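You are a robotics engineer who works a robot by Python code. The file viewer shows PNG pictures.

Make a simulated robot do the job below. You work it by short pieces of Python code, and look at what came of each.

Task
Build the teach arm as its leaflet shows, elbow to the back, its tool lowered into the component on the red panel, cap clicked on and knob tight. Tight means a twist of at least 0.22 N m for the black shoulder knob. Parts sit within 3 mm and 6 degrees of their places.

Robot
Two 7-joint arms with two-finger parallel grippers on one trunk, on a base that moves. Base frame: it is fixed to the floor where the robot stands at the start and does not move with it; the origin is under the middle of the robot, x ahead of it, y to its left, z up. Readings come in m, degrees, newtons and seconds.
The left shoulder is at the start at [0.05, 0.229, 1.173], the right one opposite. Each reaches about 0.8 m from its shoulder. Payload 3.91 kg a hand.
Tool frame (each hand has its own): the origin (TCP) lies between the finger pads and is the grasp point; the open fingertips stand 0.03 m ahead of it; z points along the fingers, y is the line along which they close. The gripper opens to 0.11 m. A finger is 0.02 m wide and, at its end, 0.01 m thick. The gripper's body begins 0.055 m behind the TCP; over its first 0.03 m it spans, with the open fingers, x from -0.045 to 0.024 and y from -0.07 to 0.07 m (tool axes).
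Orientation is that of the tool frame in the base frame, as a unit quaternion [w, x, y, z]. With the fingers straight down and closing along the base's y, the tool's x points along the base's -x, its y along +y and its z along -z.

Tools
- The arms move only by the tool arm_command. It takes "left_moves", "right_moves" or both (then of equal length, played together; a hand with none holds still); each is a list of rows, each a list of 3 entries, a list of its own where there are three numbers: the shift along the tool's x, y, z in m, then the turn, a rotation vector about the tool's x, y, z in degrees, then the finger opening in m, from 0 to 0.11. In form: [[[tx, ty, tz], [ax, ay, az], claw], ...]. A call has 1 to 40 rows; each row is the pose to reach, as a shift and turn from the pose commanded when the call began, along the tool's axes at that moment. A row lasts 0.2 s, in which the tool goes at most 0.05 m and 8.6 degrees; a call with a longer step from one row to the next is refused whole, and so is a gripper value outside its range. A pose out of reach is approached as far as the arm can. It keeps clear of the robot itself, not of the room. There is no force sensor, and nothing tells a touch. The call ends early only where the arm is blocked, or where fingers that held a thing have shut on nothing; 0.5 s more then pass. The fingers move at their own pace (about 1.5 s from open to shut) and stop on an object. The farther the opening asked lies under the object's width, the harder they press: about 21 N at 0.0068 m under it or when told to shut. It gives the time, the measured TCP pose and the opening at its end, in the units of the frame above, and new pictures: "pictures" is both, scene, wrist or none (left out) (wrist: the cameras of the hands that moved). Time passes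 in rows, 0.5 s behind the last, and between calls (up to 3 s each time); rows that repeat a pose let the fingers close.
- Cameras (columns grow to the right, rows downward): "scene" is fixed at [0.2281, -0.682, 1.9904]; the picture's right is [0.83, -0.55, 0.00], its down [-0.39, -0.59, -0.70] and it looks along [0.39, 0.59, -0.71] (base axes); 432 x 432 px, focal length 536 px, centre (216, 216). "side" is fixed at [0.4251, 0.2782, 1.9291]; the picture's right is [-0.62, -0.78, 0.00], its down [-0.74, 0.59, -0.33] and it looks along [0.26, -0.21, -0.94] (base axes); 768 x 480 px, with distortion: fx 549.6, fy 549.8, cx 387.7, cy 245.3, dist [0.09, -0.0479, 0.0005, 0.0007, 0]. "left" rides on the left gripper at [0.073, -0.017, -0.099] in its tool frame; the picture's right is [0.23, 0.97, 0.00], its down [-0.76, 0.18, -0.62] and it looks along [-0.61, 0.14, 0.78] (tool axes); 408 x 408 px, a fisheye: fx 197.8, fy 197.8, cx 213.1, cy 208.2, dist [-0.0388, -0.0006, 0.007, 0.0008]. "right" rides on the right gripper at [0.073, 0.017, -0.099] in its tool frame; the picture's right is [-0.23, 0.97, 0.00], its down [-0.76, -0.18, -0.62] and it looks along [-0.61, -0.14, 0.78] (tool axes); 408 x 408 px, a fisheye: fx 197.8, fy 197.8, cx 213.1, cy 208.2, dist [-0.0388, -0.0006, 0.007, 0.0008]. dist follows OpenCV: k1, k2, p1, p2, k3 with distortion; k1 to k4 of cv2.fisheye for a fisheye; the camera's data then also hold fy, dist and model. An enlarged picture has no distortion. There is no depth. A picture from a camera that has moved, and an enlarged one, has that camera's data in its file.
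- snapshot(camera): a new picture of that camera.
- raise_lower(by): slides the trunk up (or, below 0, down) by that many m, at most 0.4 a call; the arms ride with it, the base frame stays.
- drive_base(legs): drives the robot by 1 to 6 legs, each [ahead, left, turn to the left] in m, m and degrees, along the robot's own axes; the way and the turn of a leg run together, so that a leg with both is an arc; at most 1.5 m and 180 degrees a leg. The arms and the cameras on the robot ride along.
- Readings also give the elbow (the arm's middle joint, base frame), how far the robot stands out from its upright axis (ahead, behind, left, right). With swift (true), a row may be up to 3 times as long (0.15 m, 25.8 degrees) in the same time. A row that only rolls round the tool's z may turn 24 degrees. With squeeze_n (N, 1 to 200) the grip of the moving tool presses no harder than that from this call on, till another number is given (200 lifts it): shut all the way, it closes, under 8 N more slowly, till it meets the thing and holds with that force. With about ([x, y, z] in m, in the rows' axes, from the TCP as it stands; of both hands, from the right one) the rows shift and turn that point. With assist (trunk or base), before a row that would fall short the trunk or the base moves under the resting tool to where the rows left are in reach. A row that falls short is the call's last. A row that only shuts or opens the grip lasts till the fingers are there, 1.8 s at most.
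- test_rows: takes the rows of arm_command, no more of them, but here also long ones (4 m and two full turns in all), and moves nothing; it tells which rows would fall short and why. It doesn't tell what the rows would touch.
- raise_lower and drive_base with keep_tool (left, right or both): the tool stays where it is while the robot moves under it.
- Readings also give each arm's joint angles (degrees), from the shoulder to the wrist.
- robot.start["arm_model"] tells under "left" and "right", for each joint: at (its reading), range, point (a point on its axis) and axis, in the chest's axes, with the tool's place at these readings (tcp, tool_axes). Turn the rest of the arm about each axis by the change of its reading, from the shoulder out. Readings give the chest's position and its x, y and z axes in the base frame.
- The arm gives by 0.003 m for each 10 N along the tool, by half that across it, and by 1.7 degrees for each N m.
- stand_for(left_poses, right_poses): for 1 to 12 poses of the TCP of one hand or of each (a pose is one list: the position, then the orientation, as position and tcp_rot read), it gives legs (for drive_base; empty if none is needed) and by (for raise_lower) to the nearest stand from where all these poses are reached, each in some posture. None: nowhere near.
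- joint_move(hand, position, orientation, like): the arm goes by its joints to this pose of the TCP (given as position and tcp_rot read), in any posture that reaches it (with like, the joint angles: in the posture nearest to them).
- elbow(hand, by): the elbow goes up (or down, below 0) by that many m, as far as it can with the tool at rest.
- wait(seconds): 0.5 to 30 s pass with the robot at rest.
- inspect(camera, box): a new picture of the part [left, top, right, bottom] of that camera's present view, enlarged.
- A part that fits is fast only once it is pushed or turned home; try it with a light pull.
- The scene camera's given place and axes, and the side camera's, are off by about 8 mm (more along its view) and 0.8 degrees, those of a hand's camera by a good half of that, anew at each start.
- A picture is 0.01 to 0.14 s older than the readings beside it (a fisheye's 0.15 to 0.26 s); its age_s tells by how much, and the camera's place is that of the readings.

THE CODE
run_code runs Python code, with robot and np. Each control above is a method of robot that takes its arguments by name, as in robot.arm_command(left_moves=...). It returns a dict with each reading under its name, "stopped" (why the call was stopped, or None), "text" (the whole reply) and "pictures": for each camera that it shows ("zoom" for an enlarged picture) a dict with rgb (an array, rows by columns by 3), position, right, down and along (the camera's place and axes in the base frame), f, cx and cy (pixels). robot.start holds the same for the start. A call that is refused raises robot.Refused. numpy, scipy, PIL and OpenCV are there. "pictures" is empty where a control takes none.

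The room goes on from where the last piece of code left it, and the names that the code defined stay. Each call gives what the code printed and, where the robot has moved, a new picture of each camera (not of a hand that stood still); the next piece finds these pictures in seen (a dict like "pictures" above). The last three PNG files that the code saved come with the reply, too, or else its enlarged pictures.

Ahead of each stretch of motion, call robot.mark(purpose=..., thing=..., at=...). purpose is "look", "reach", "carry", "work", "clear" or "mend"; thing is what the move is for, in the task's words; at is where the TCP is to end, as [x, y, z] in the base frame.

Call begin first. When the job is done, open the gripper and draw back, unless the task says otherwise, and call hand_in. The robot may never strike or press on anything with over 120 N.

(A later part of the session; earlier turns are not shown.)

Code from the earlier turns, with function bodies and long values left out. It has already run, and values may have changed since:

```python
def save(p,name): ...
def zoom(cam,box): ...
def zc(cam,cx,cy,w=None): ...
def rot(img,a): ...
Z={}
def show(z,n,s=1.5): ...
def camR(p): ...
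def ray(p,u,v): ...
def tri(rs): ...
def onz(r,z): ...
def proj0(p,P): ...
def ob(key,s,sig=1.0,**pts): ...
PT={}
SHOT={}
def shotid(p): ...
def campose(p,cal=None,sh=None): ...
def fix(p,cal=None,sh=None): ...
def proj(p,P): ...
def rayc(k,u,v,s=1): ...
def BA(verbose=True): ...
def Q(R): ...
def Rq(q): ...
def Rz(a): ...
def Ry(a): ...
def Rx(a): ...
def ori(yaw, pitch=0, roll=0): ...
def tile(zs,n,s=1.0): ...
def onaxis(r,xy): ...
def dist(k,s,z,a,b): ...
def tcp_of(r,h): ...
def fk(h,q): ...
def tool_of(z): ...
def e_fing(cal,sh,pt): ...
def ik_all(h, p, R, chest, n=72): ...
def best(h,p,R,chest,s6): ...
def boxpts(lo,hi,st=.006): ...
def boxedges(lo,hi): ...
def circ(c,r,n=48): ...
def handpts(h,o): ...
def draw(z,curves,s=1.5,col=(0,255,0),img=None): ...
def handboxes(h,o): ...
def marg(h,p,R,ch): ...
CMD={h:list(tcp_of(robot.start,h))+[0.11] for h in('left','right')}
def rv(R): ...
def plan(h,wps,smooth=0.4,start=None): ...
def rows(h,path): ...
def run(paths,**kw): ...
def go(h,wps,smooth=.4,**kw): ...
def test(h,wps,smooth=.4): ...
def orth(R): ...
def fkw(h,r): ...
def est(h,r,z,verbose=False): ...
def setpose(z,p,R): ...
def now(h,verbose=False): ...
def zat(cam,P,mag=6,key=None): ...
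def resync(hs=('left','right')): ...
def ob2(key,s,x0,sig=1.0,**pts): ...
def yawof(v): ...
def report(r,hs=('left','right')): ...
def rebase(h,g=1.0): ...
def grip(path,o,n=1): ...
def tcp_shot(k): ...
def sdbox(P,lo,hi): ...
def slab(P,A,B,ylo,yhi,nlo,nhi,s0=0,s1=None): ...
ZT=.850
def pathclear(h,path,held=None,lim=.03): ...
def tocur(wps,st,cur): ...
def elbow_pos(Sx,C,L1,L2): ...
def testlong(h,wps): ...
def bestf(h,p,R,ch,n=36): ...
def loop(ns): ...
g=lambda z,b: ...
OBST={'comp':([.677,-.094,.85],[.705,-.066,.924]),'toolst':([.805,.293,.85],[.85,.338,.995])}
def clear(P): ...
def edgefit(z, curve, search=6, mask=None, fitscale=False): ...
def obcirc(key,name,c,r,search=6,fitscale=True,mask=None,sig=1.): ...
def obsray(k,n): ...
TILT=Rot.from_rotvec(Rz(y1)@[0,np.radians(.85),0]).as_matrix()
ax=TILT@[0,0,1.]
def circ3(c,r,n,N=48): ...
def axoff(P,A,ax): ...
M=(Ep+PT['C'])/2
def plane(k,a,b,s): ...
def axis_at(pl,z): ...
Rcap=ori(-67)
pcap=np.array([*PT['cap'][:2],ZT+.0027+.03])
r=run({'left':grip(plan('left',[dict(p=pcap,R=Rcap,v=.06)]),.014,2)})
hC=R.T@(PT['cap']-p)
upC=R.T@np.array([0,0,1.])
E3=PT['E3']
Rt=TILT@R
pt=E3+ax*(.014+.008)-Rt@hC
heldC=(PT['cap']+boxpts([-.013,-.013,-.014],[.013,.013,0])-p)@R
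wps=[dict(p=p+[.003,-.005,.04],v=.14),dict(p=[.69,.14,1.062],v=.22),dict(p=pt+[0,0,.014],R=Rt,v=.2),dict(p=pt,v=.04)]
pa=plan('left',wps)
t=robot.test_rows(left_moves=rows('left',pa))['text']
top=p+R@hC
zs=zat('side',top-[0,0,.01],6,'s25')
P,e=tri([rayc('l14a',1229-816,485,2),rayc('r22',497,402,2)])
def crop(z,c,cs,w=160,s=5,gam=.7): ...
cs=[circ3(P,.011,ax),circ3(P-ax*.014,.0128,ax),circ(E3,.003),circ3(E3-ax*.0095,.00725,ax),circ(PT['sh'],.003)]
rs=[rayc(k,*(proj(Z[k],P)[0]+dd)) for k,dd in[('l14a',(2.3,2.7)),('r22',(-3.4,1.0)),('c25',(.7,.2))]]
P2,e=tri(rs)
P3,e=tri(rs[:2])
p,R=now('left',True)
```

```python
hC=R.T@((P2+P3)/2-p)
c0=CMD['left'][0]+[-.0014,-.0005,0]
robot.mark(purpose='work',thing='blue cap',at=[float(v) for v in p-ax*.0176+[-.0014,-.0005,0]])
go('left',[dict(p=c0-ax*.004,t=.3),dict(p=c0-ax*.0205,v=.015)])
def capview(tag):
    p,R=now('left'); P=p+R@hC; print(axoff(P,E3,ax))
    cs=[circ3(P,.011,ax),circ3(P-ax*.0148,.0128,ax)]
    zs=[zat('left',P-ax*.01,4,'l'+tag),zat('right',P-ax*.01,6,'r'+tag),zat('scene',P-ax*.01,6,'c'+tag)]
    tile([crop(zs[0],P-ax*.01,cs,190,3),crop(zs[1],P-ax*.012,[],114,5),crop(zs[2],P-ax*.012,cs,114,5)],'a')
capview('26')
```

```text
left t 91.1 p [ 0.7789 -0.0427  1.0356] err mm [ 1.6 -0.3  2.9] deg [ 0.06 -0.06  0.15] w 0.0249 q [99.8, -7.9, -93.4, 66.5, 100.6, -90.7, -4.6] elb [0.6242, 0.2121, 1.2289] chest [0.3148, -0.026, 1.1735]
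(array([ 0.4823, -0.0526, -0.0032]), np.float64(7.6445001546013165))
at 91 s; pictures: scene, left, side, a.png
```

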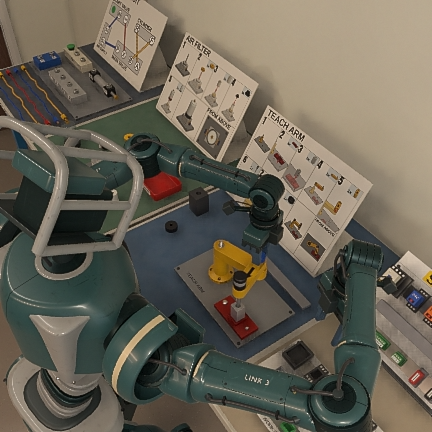

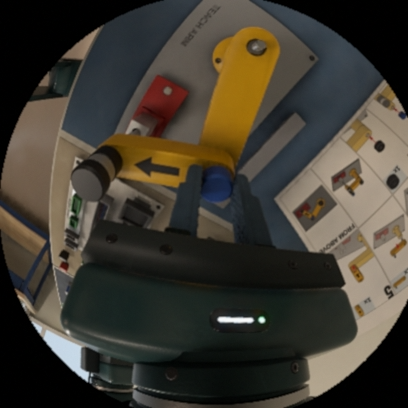

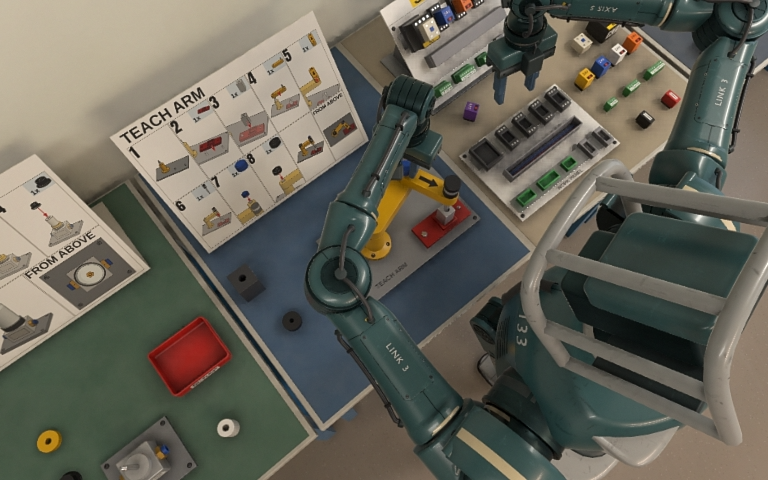

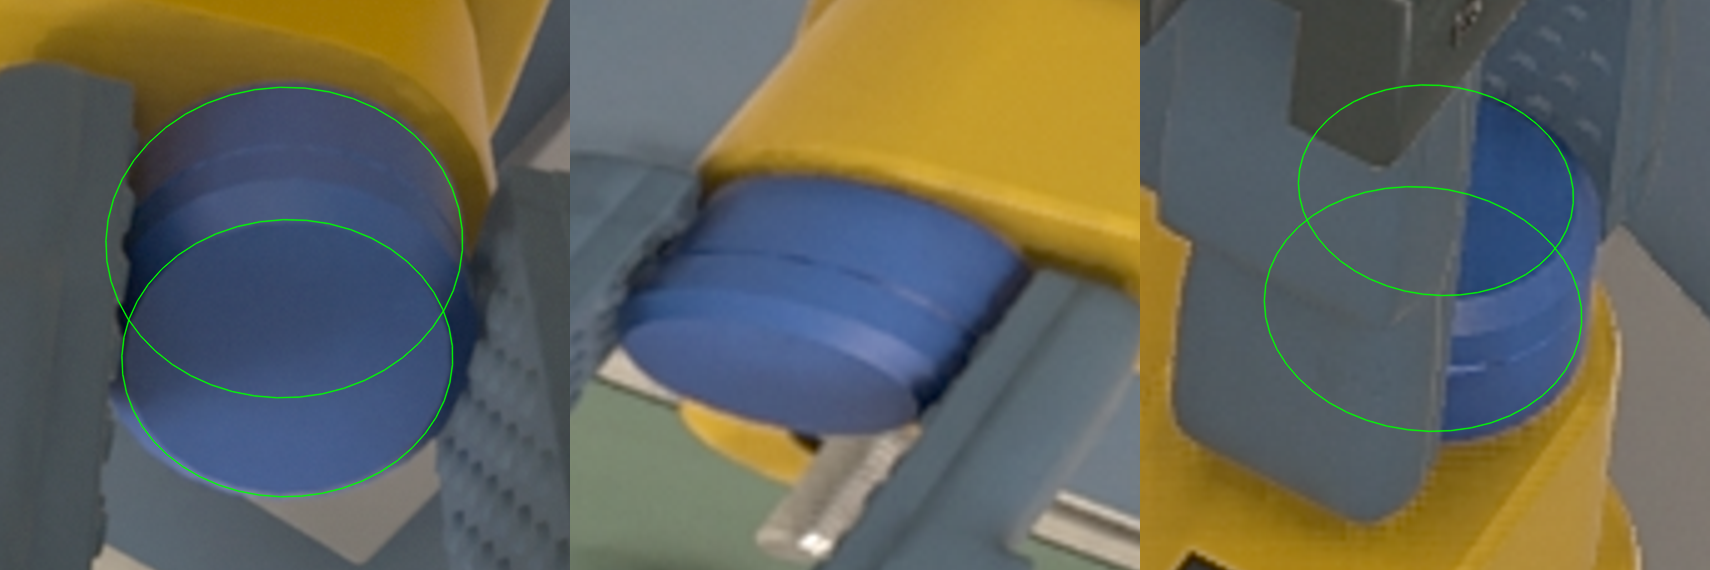

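```python
go('left',[dict(p=c0-ax*.0255,v=.012)])
capview('27')
def diffview(k1,k2,c,w,s):
    return [crop(Z[k1],c,[circ3(c,.011,ax)],w,s),crop(Z[k2],c,[circ3(c,.011,ax)],w,s)]
cc=E3+ax*.007
tile(diffview('c26','c27',cc,110,4)+diffview('r26','r27',cc,110,4),'b')
```

```text
left t 92.4 p [ 0.7786 -0.043   1.0356] err mm [ 1.3 -0.6  8. ] deg [-0.15 -0.34  0.09] w 0.0249 q [99.7, -7.6, -93.3, 66.9, 100.3, -90.4, -4.5] elb [0.6242, 0.2113, 1.2244] chest [0.3137, -0.0261, 1.1735]
(array([ 0.3167, -0.3458, -0.0064]), np.float64(7.697635860546608))
at 92 s; pictures: scene, side, a.png, b.png
```

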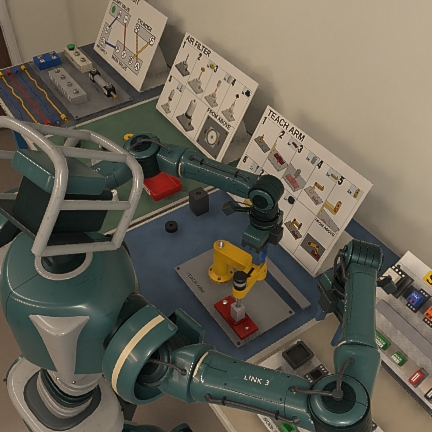

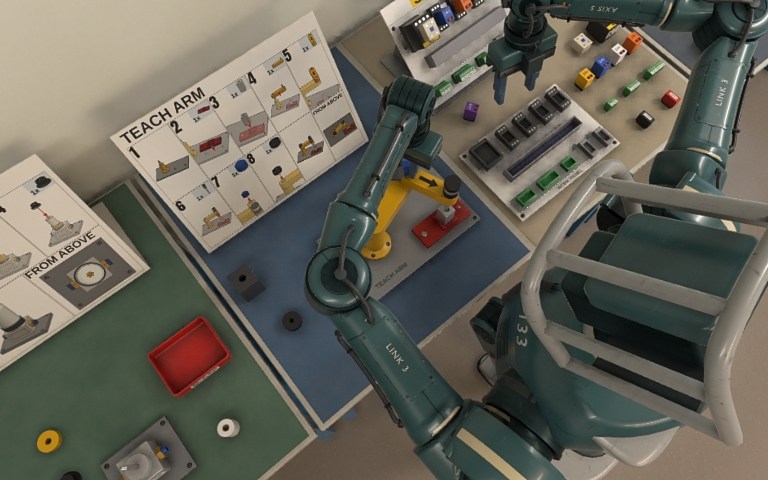

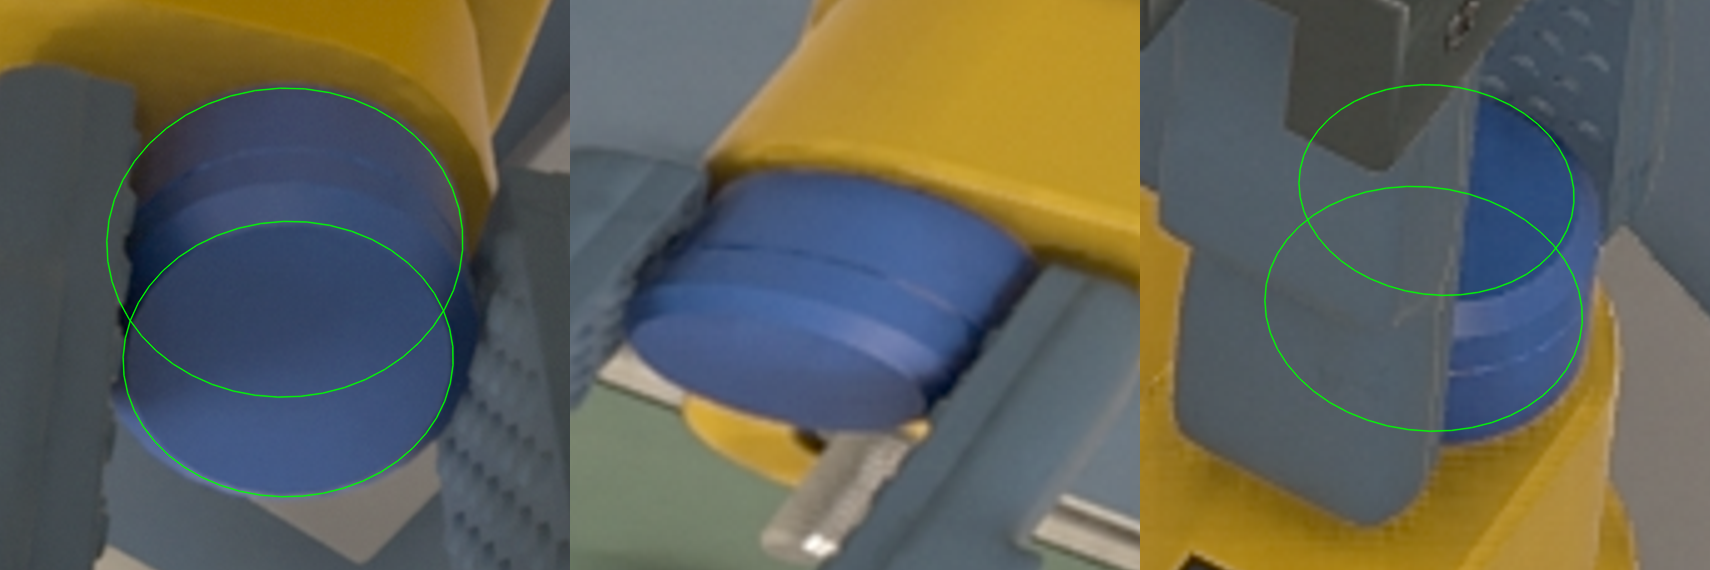

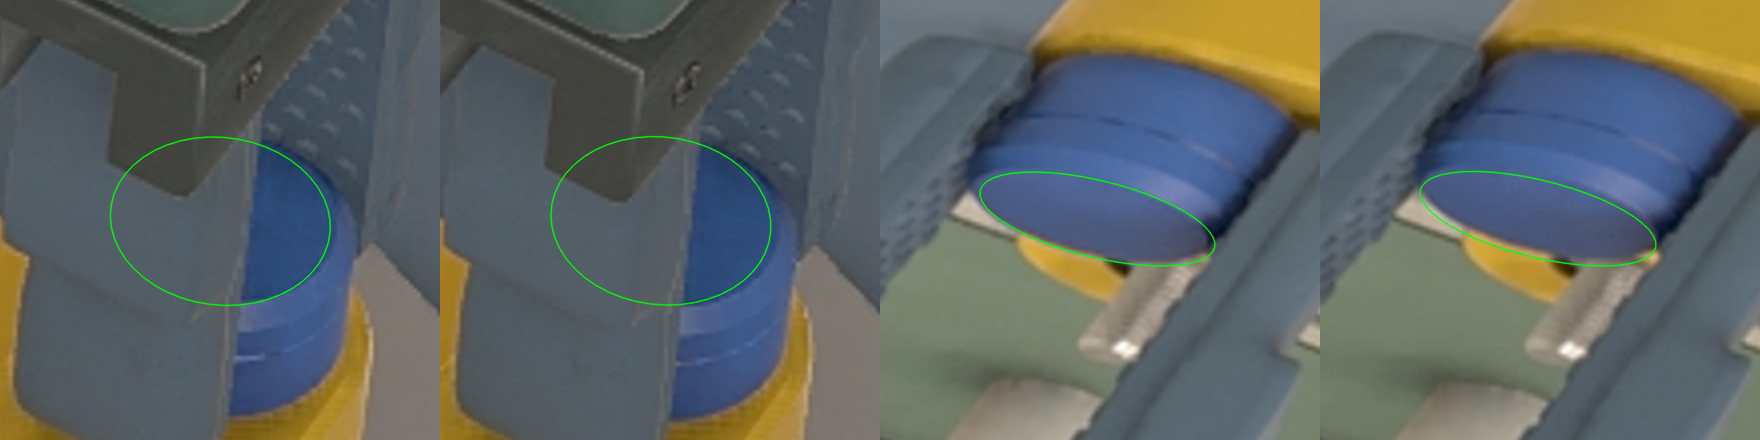

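```python
zA=zat('scene',E3-[.02,0,.02],6,'c28a'); rA=zat('right',E3-[0,0,.02],6,'r28a')
go('left',[dict(p=c0-ax*.012,v=.02)])
capview('28')
zB=zat('scene',E3-[.02,0,.02],6,'c28b'); rB=zat('right',E3-[0,0,.02],6,'r28b')
cs=[circ3(E3+ax*.007,.011,ax),circ3(E3-ax*.0095,.016,ax),circ3(E3-ax*.038,.02,ax),circ3(E3-ax*.068,.02,ax)]
tile([draw(zA,cs,2),draw(zB,cs,2)],'b'); tile([draw(rA,cs,2),draw(rB,cs,2)],'c')
```

```text
left t 93.8 p [ 0.7794 -0.0427  1.0378] err mm [ 2.1 -0.1 -3.3] deg [ 0.16 -0.03  0.06] w 0.0249 q [99.9, -7.8, -93.0, 66.8, 100.4, -91.1, -4.5] elb [0.6213, 0.2146, 1.2257] chest [0.3161, -0.0252, 1.1738]
(array([ 1.0514,  0.0274, -0.0049]), np.float64(9.889045341587074))
at 94 s; pictures: scene, side, a.png, b.png, c.png
```

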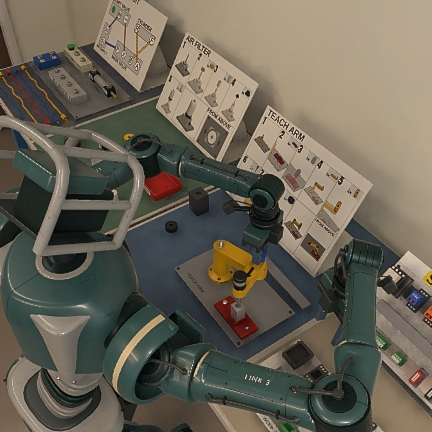

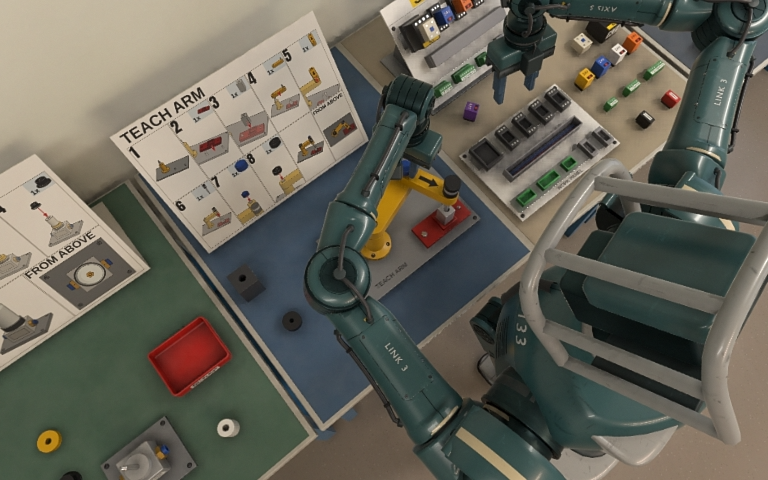

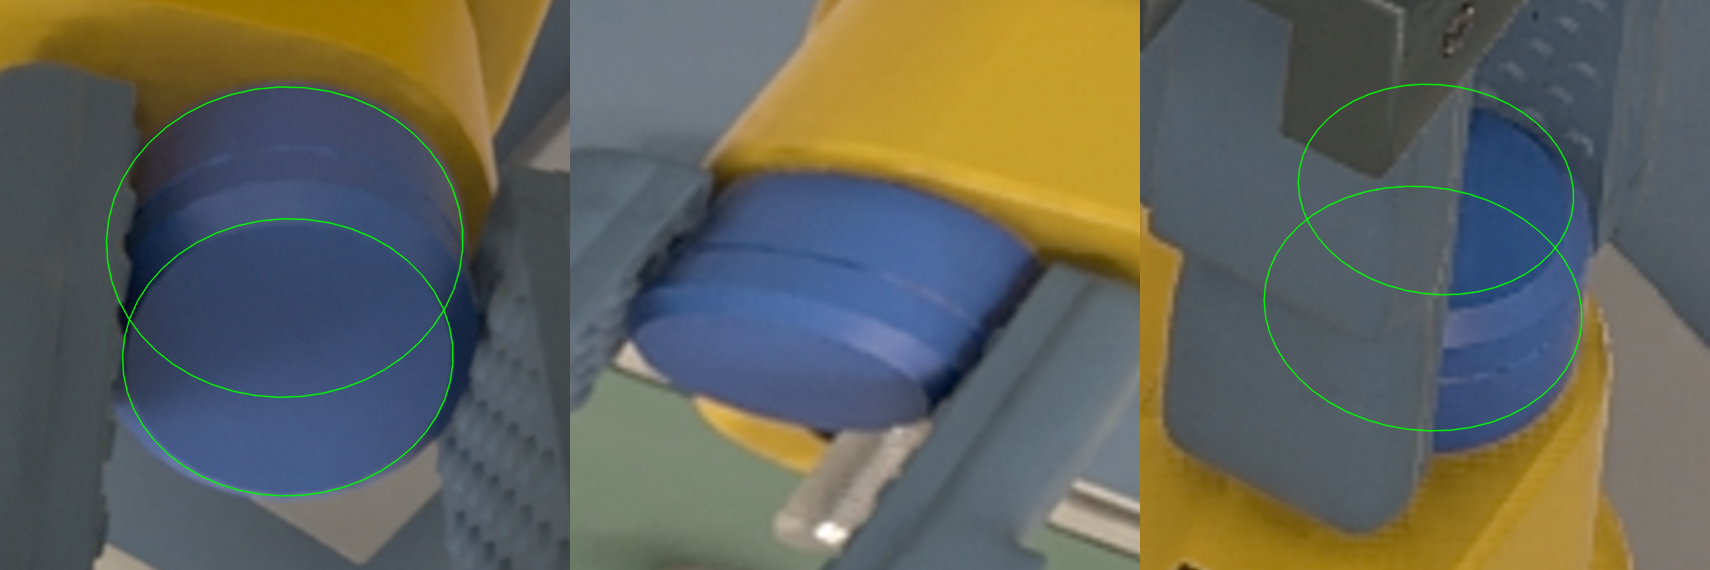

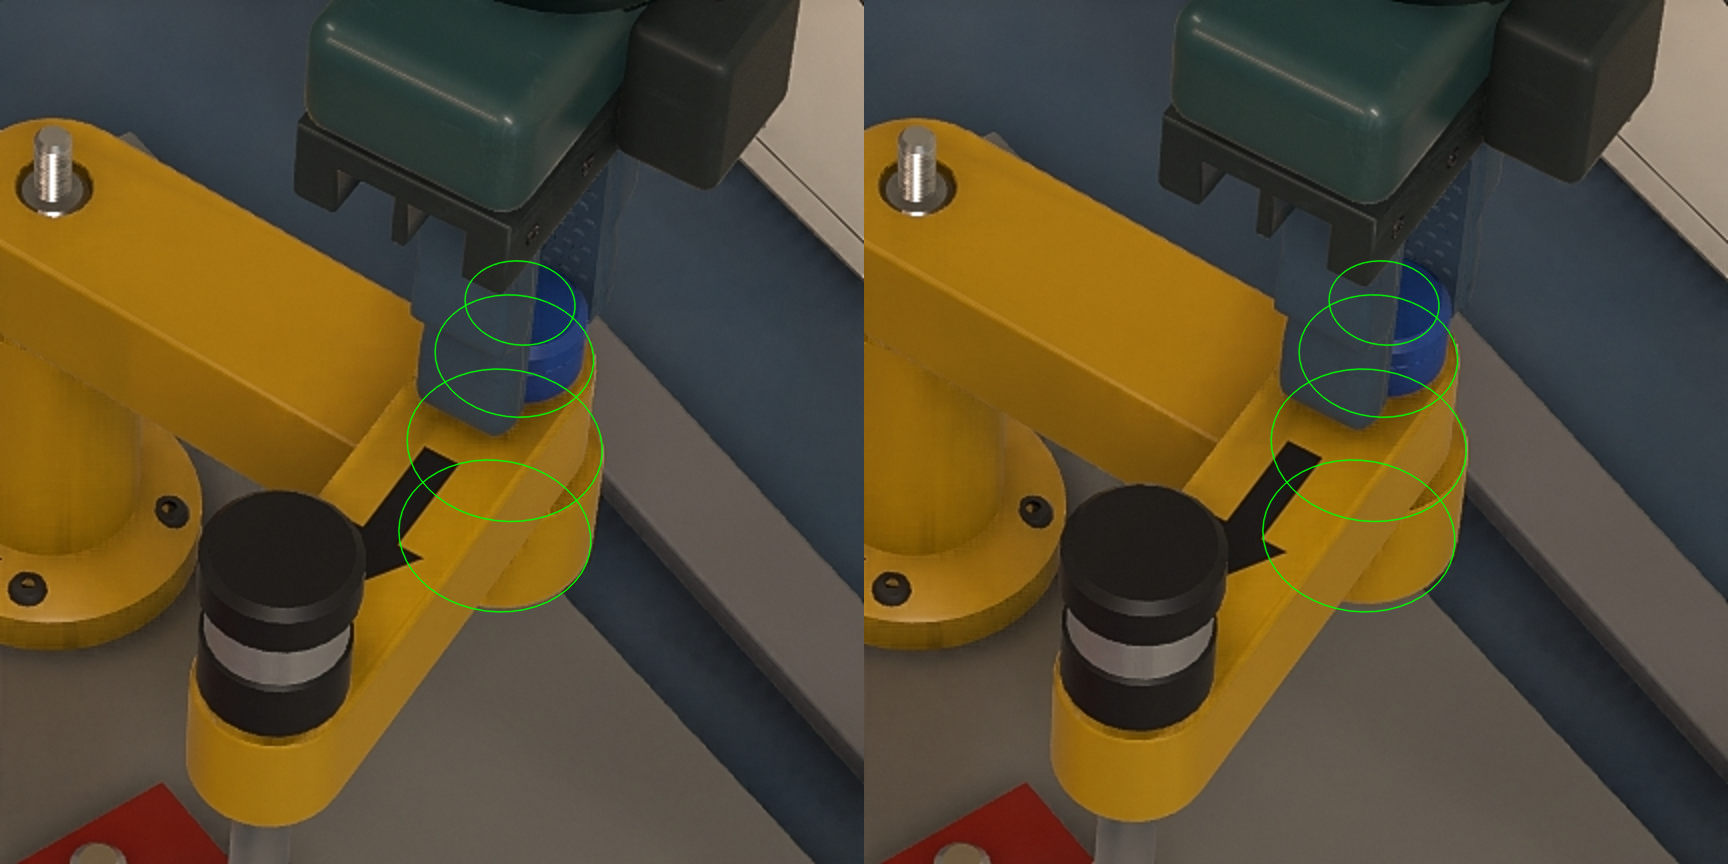

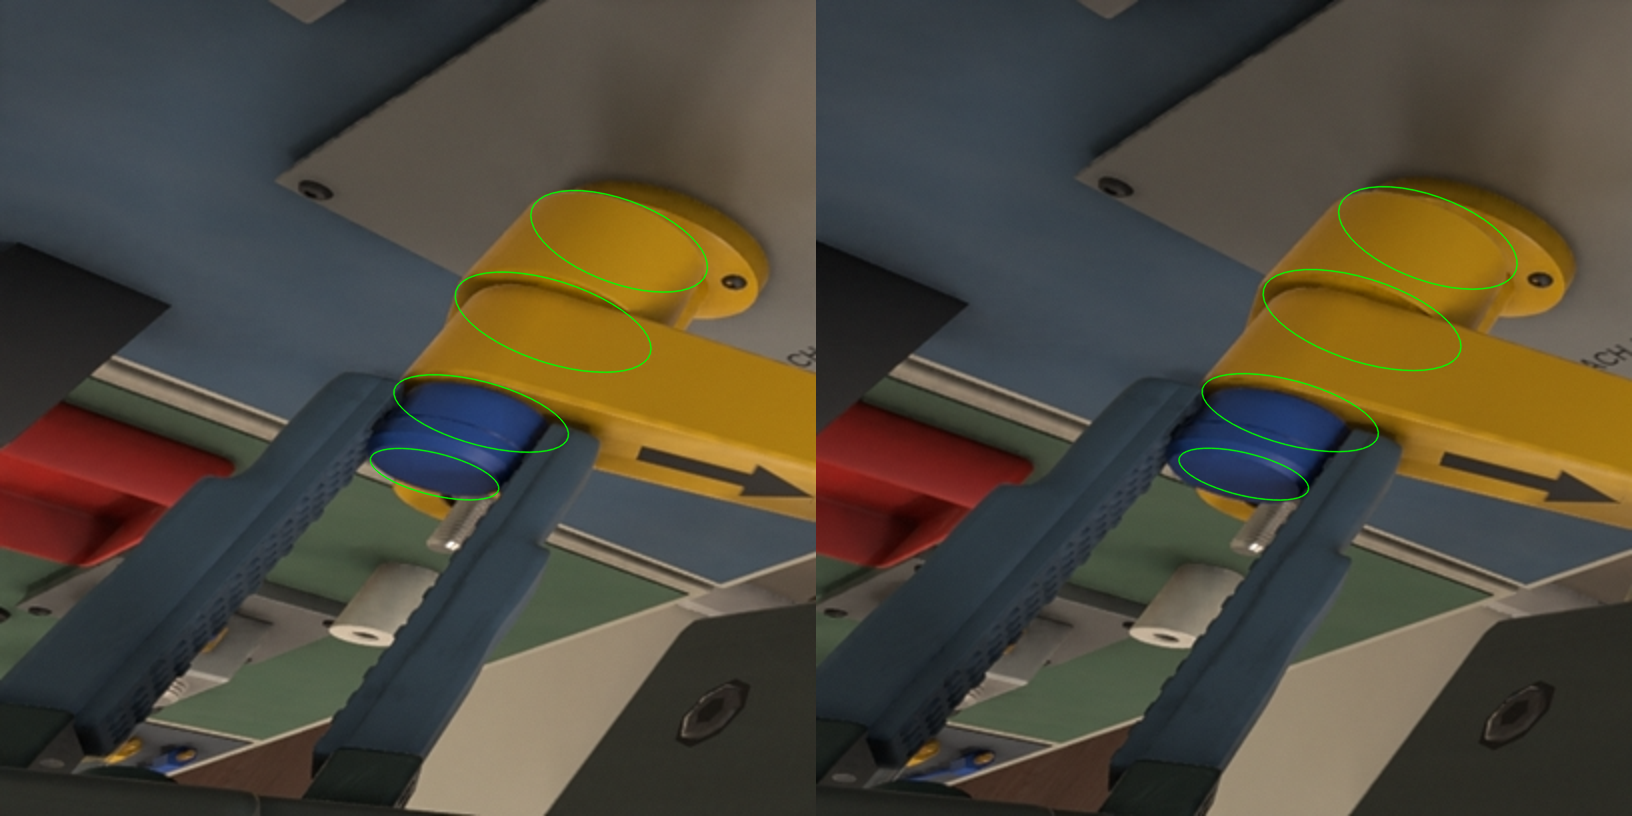

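```python
R0=CMD['left'][1]; c=c0-ax*.0152; pa=[(c,R0,.014),(c,R0,.045)]
OBST['cap']=([.765,-.057,1.0],[.793,-.029,1.02]); OBST.pop('knob')
kb=PT['knob']; pk=np.array([*kb[:2],ZT+.0035+.03]); YK=92
pa+=plan('left',[dict(p=c+[0,0,.035],v=.12),dict(p=[.745,.10,1.065],R=ori(-10),o=.056,v=.22,w=41),dict(p=pk+[0,-.01,.075],R=ori(YK-12),v=.22,w=41),dict(p=pk+[0,0,.026],R=ori(YK),v=.08)],start=pa[-1]); print(len(pa),pathclear('left',pa[4:]))
t=robot.test_rows(left_moves=rows('left',pa))['text']; print(t); assert 'every row' in t
sh=PT['sh']; psh=np.array([*sh[:2],1.03])
testlong('left',[dict(p=x[0],R=x[1]) for x in pa[::3]+pa[-1:]]+[dict(p=pk),dict(p=pk+[0,0,.05]),dict(p=psh+[0,0,.015]),dict(p=psh-[0,0,.015])]+[dict(R=ori(YK-a)) for a in range(30,331,30)])
robot.mark(purpose='reach',thing='black shoulder knob',at=[float(v) for v in pk])
run({'left':pa})
tile([zat('side',M,6,'s29'),zat('scene',M+[0,0,.01],6,'c29')],'a',1.5)
cs=[circ(kb,.0042),circ(kb,.0182),circ([*kb[:2],ZT],.0182)]
tile([zat('right',E3,6,'r29'),draw(zat('left',kb,4,'l29'),cs,1)],'b',2)
```

```text
27 {'table': (0.0295, 22), 'col': (0.025, 9), 'epin': (0.0271, 0), 'cap': (0.0211, 0)}
every row is in reach
every row is in reach
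left t 100.0 p [0.7153 0.2903 0.9094] err mm [ 0.  -0.7 -0.1] deg [0.22 0.17 0.3 ] w 0.0571 q [96.5, 47.5, -112.1, 102.3, 90.6, -72.4, 134.3] elb [0.4885, 0.4664, 1.1924] chest [0.3159, -0.0254, 1.1735]
at 100 s; pictures: scene, left, side, a.png, b.png
```

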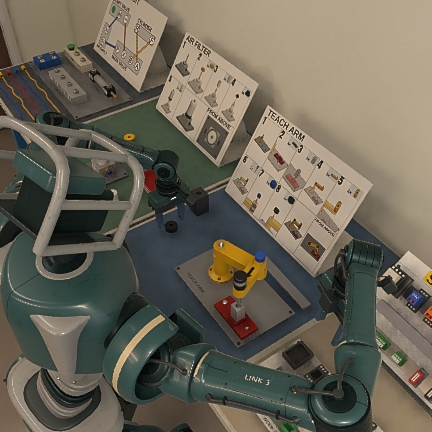

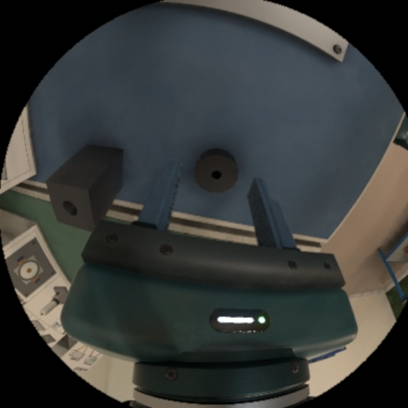

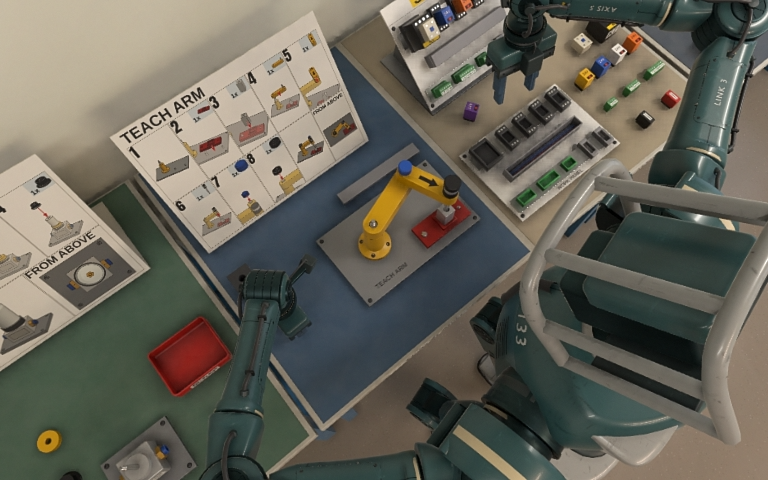

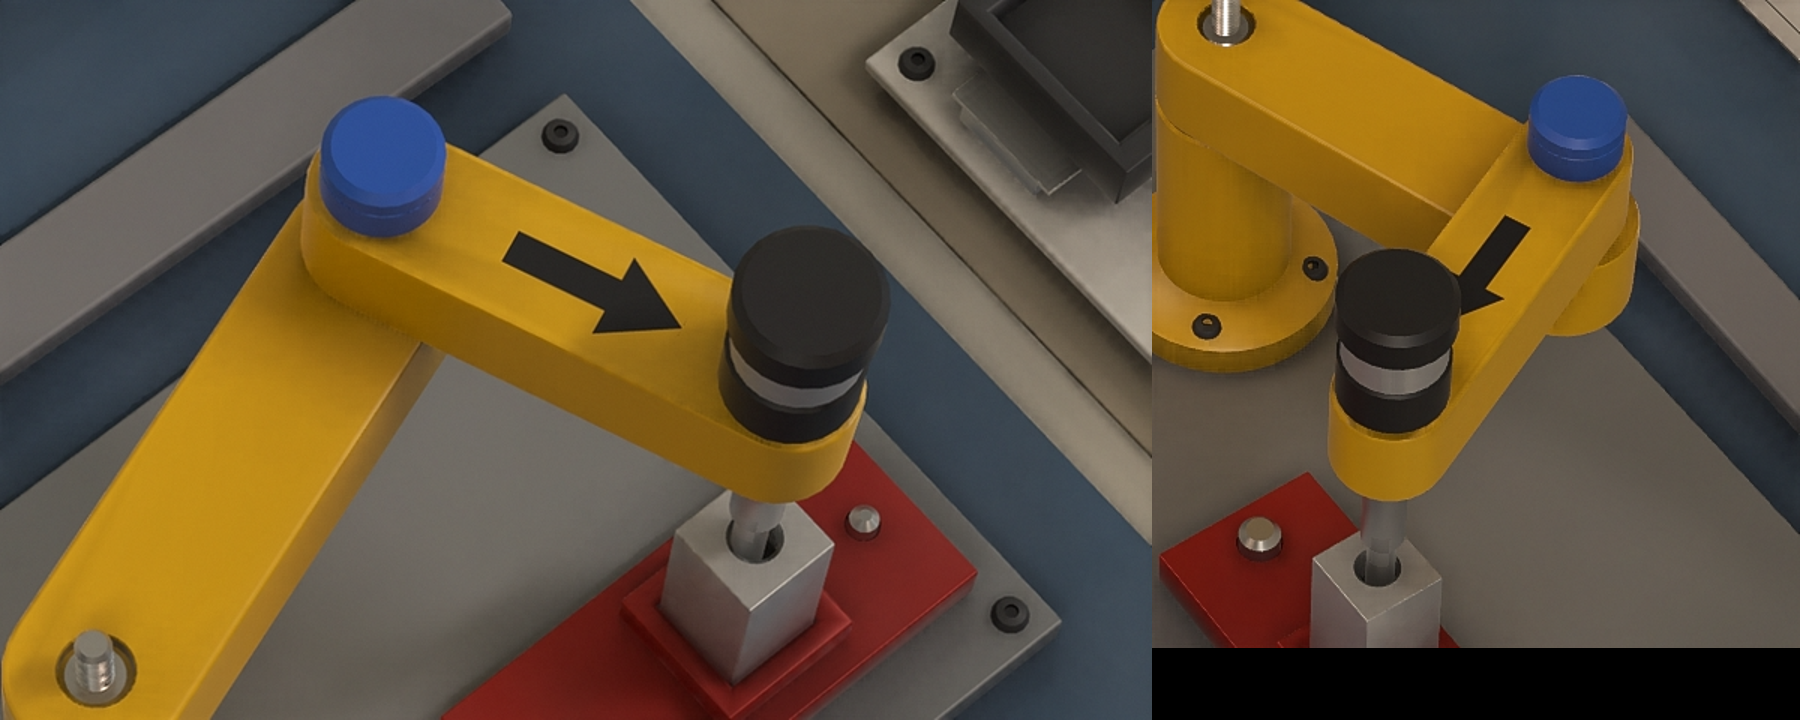

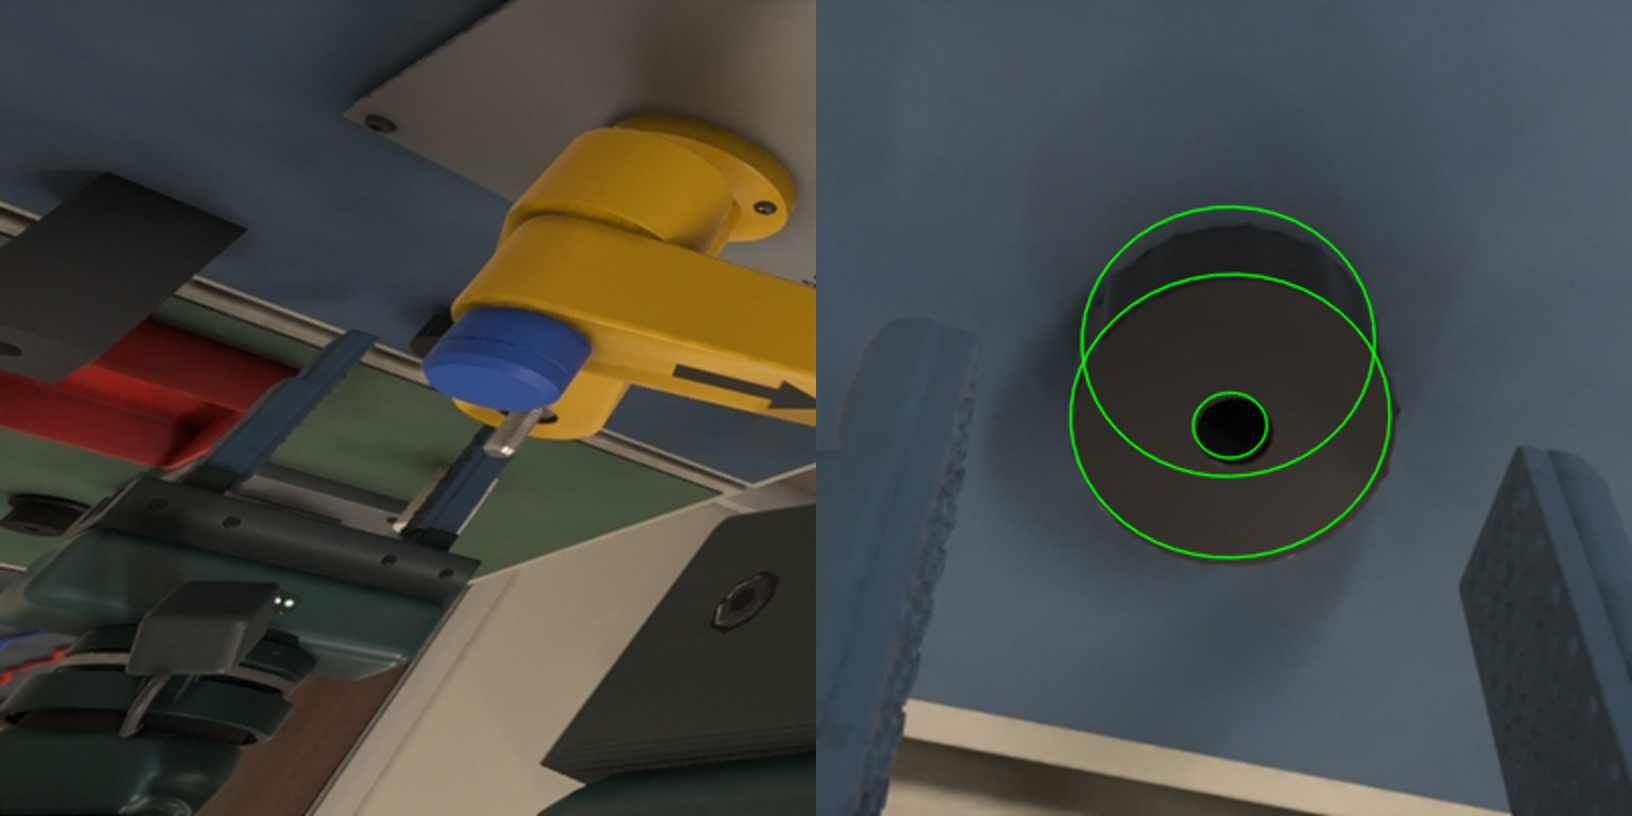

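```python
ob2('l29',2,816,knob=(1234,431)); zk=zat('scene',kb,6,'c30'); BA(False); kb=PT['knob']; print(kb,SHOT[shotid(Z['l29'])]*1e3)
def fitcirc(keys,c,r,search=8):
    c=np.array(c,float)
    for it in range(2):
        rs=[]
        for k in keys:
            s_,e=edgefit(Z[k],circ(c,r,73),search if it==0 else 3,None,False); rs.append(rayc(k,*(proj(Z[k],c)[0]+s_[:2])))
        c,e=tri(rs)
    return c,e
for ks,uv in[(('s23','c23'),((812.5,306),(1391.5-1152,298))),(('s29','c29'),((810,297),(1398-1152,296)))]:
    Pt,e=tri([rayc(ks[0],*uv[0],1.5),rayc(ks[1],*uv[1],1.5)]); print('tool head',(Pt-PT['C'])*1e3,e)
Pc,e=tri([rayc('s29',383.5,146,1.5),rayc('c29',1578-1152,108,1.5)]); print('cap',Pc,(Pc-E3)*1e3,e)
cs=[circ(kb,.0042),circ(kb,.0182),circ(kb-[0,0,.016],.0182),circ([*kb[:2],ZT],.0182)]
tile([crop(Z['l29'],kb,cs,200,3,.5),crop(zk,kb,cs,120,5,.5),crop(zk,kb,[],120,5,.5)],'a')
z=zc('side',262,143,60); show(z,'b',1)
```

```text
[0.715  0.291  0.8694] [ 0.1334 -0.1066 -0.0795 -0.1343 -0.1314 -0.0478]
tool head [  0.3443  -0.2346 116.0414] [0.0001, 0.0001]
tool head [  1.929   -0.9226 116.5335] [0.0, 0.0]
cap [ 0.7797 -0.043   1.0197] [0.9886 0.1936 7.9426] [0.0002, 0.0002]
at 100 s; pictures: a.png, b.png
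```

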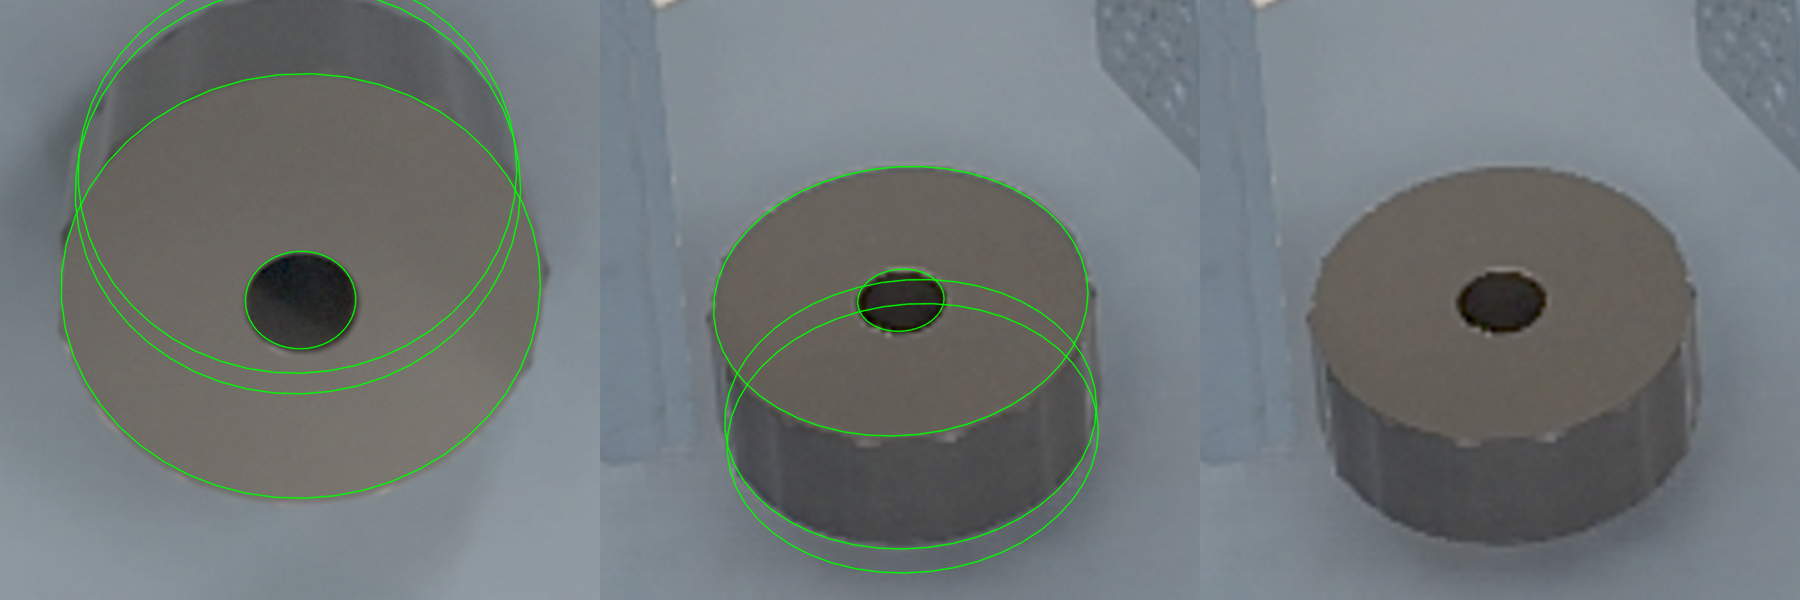

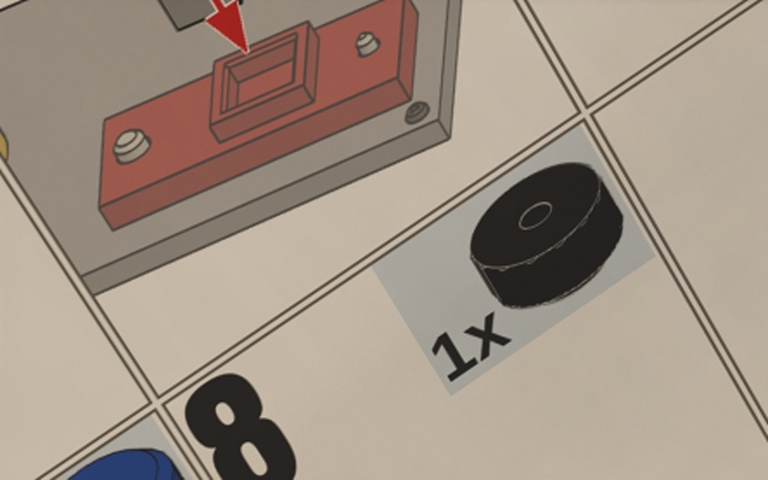

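```python
CMD['left'][:2]=tcp_shot('l29'); pk=np.array([*kb[:2],kb[2]+.0152])
r=run({'left':grip(plan('left',[dict(p=pk,R=ori(YK),v=.06)]),.025,2)})
assert .033<r['left_gripper_width']<.040
zat('left',kb,4,'l31')
p,R=now('left'); CMD['left'][:2]=[p,R]
u,v=obcirc('l31','kn31',kb,.0042,8,False); hK=R.T@(onz(rayc('l31',u,v),kb[2])-p); upK=R.T@np.array([0,0,1.]); upK[1]=0; print(hK,upK)
sh=PT['sh']; Rt=ori(YK); pt=sh+[0,0,.0195+.007]-Rt@hK
heldK=(kb+boxpts([-.019,-.019,-.0195],[.019,.019,0])-p)@R
wps=[dict(p=p+[0,-.004,.04],v=.14),dict(p=[.729,.16,1.045],v=.2),dict(p=pt+[0,0,.013],R=Rt,v=.18),dict(p=pt,v=.04)]
pa=plan('left',wps); print(pathclear('left',pa[2:],heldK))
t=robot.test_rows(left_moves=rows('left',pa))['text']; print(t); assert 'every row' in t
robot.mark(purpose='carry',thing='black shoulder knob',at=[float(v) for v in pt])
run({'left':pa})
p,R=now('left'); top=p+R@hK
cs=[circ(top,.0042),circ(top,.0182),circ(top-[0,0,.0155],.0182),circ(sh,.003)]
tile([draw(Z['l31'],[circ(kb,.0042)],2),draw(zat('left',top-[0,0,.01],3.5,'l32'),cs,2)],'a')
tile([draw(zat('right',top-[0,0,.01],6,'r32'),cs,2),draw(zat('scene',top-[0,0,.01],6,'c32'),cs,2)],'b')
tile([draw(zat('side',top-[0,0,.01],6,'s32'),cs,1.5)],'c')
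```

```text
left t 102.3 p [0.715  0.2921 0.8848] err mm [-0.1  1.1  0.2] deg [ 0.03 -0.12 -0.03] w 0.0363 q [93.6, 47.2, -112.8, 101.3, 88.3, -69.7, 134.0] elb [0.4895, 0.4641, 1.1787] chest [0.316, -0.0254, 1.1735]
l31 kn31 [0.28 5.48 0.  ] 0.62
[-0.0001  0.0004  0.0154] [-0.0005  0.     -1.    ]
{'col': (0.006, 10), 'upper': (0.021, 10)}
every row is in reach
left t 105.2 p [0.7404 0.0644 1.0326] err mm [ 0.4 -1.3 -0.4] deg [-0.01 -0.1  -0.05] w 0.0363 q [106.4, 14.2, -101.1, 93.0, 105.5, -82.4, 156.3] elb [0.5944, 0.3266, 1.2583] chest [0.3154, -0.0258, 1.1744]
at 105 s; pictures: scene, left, side, a.png, b.png, c.png
```

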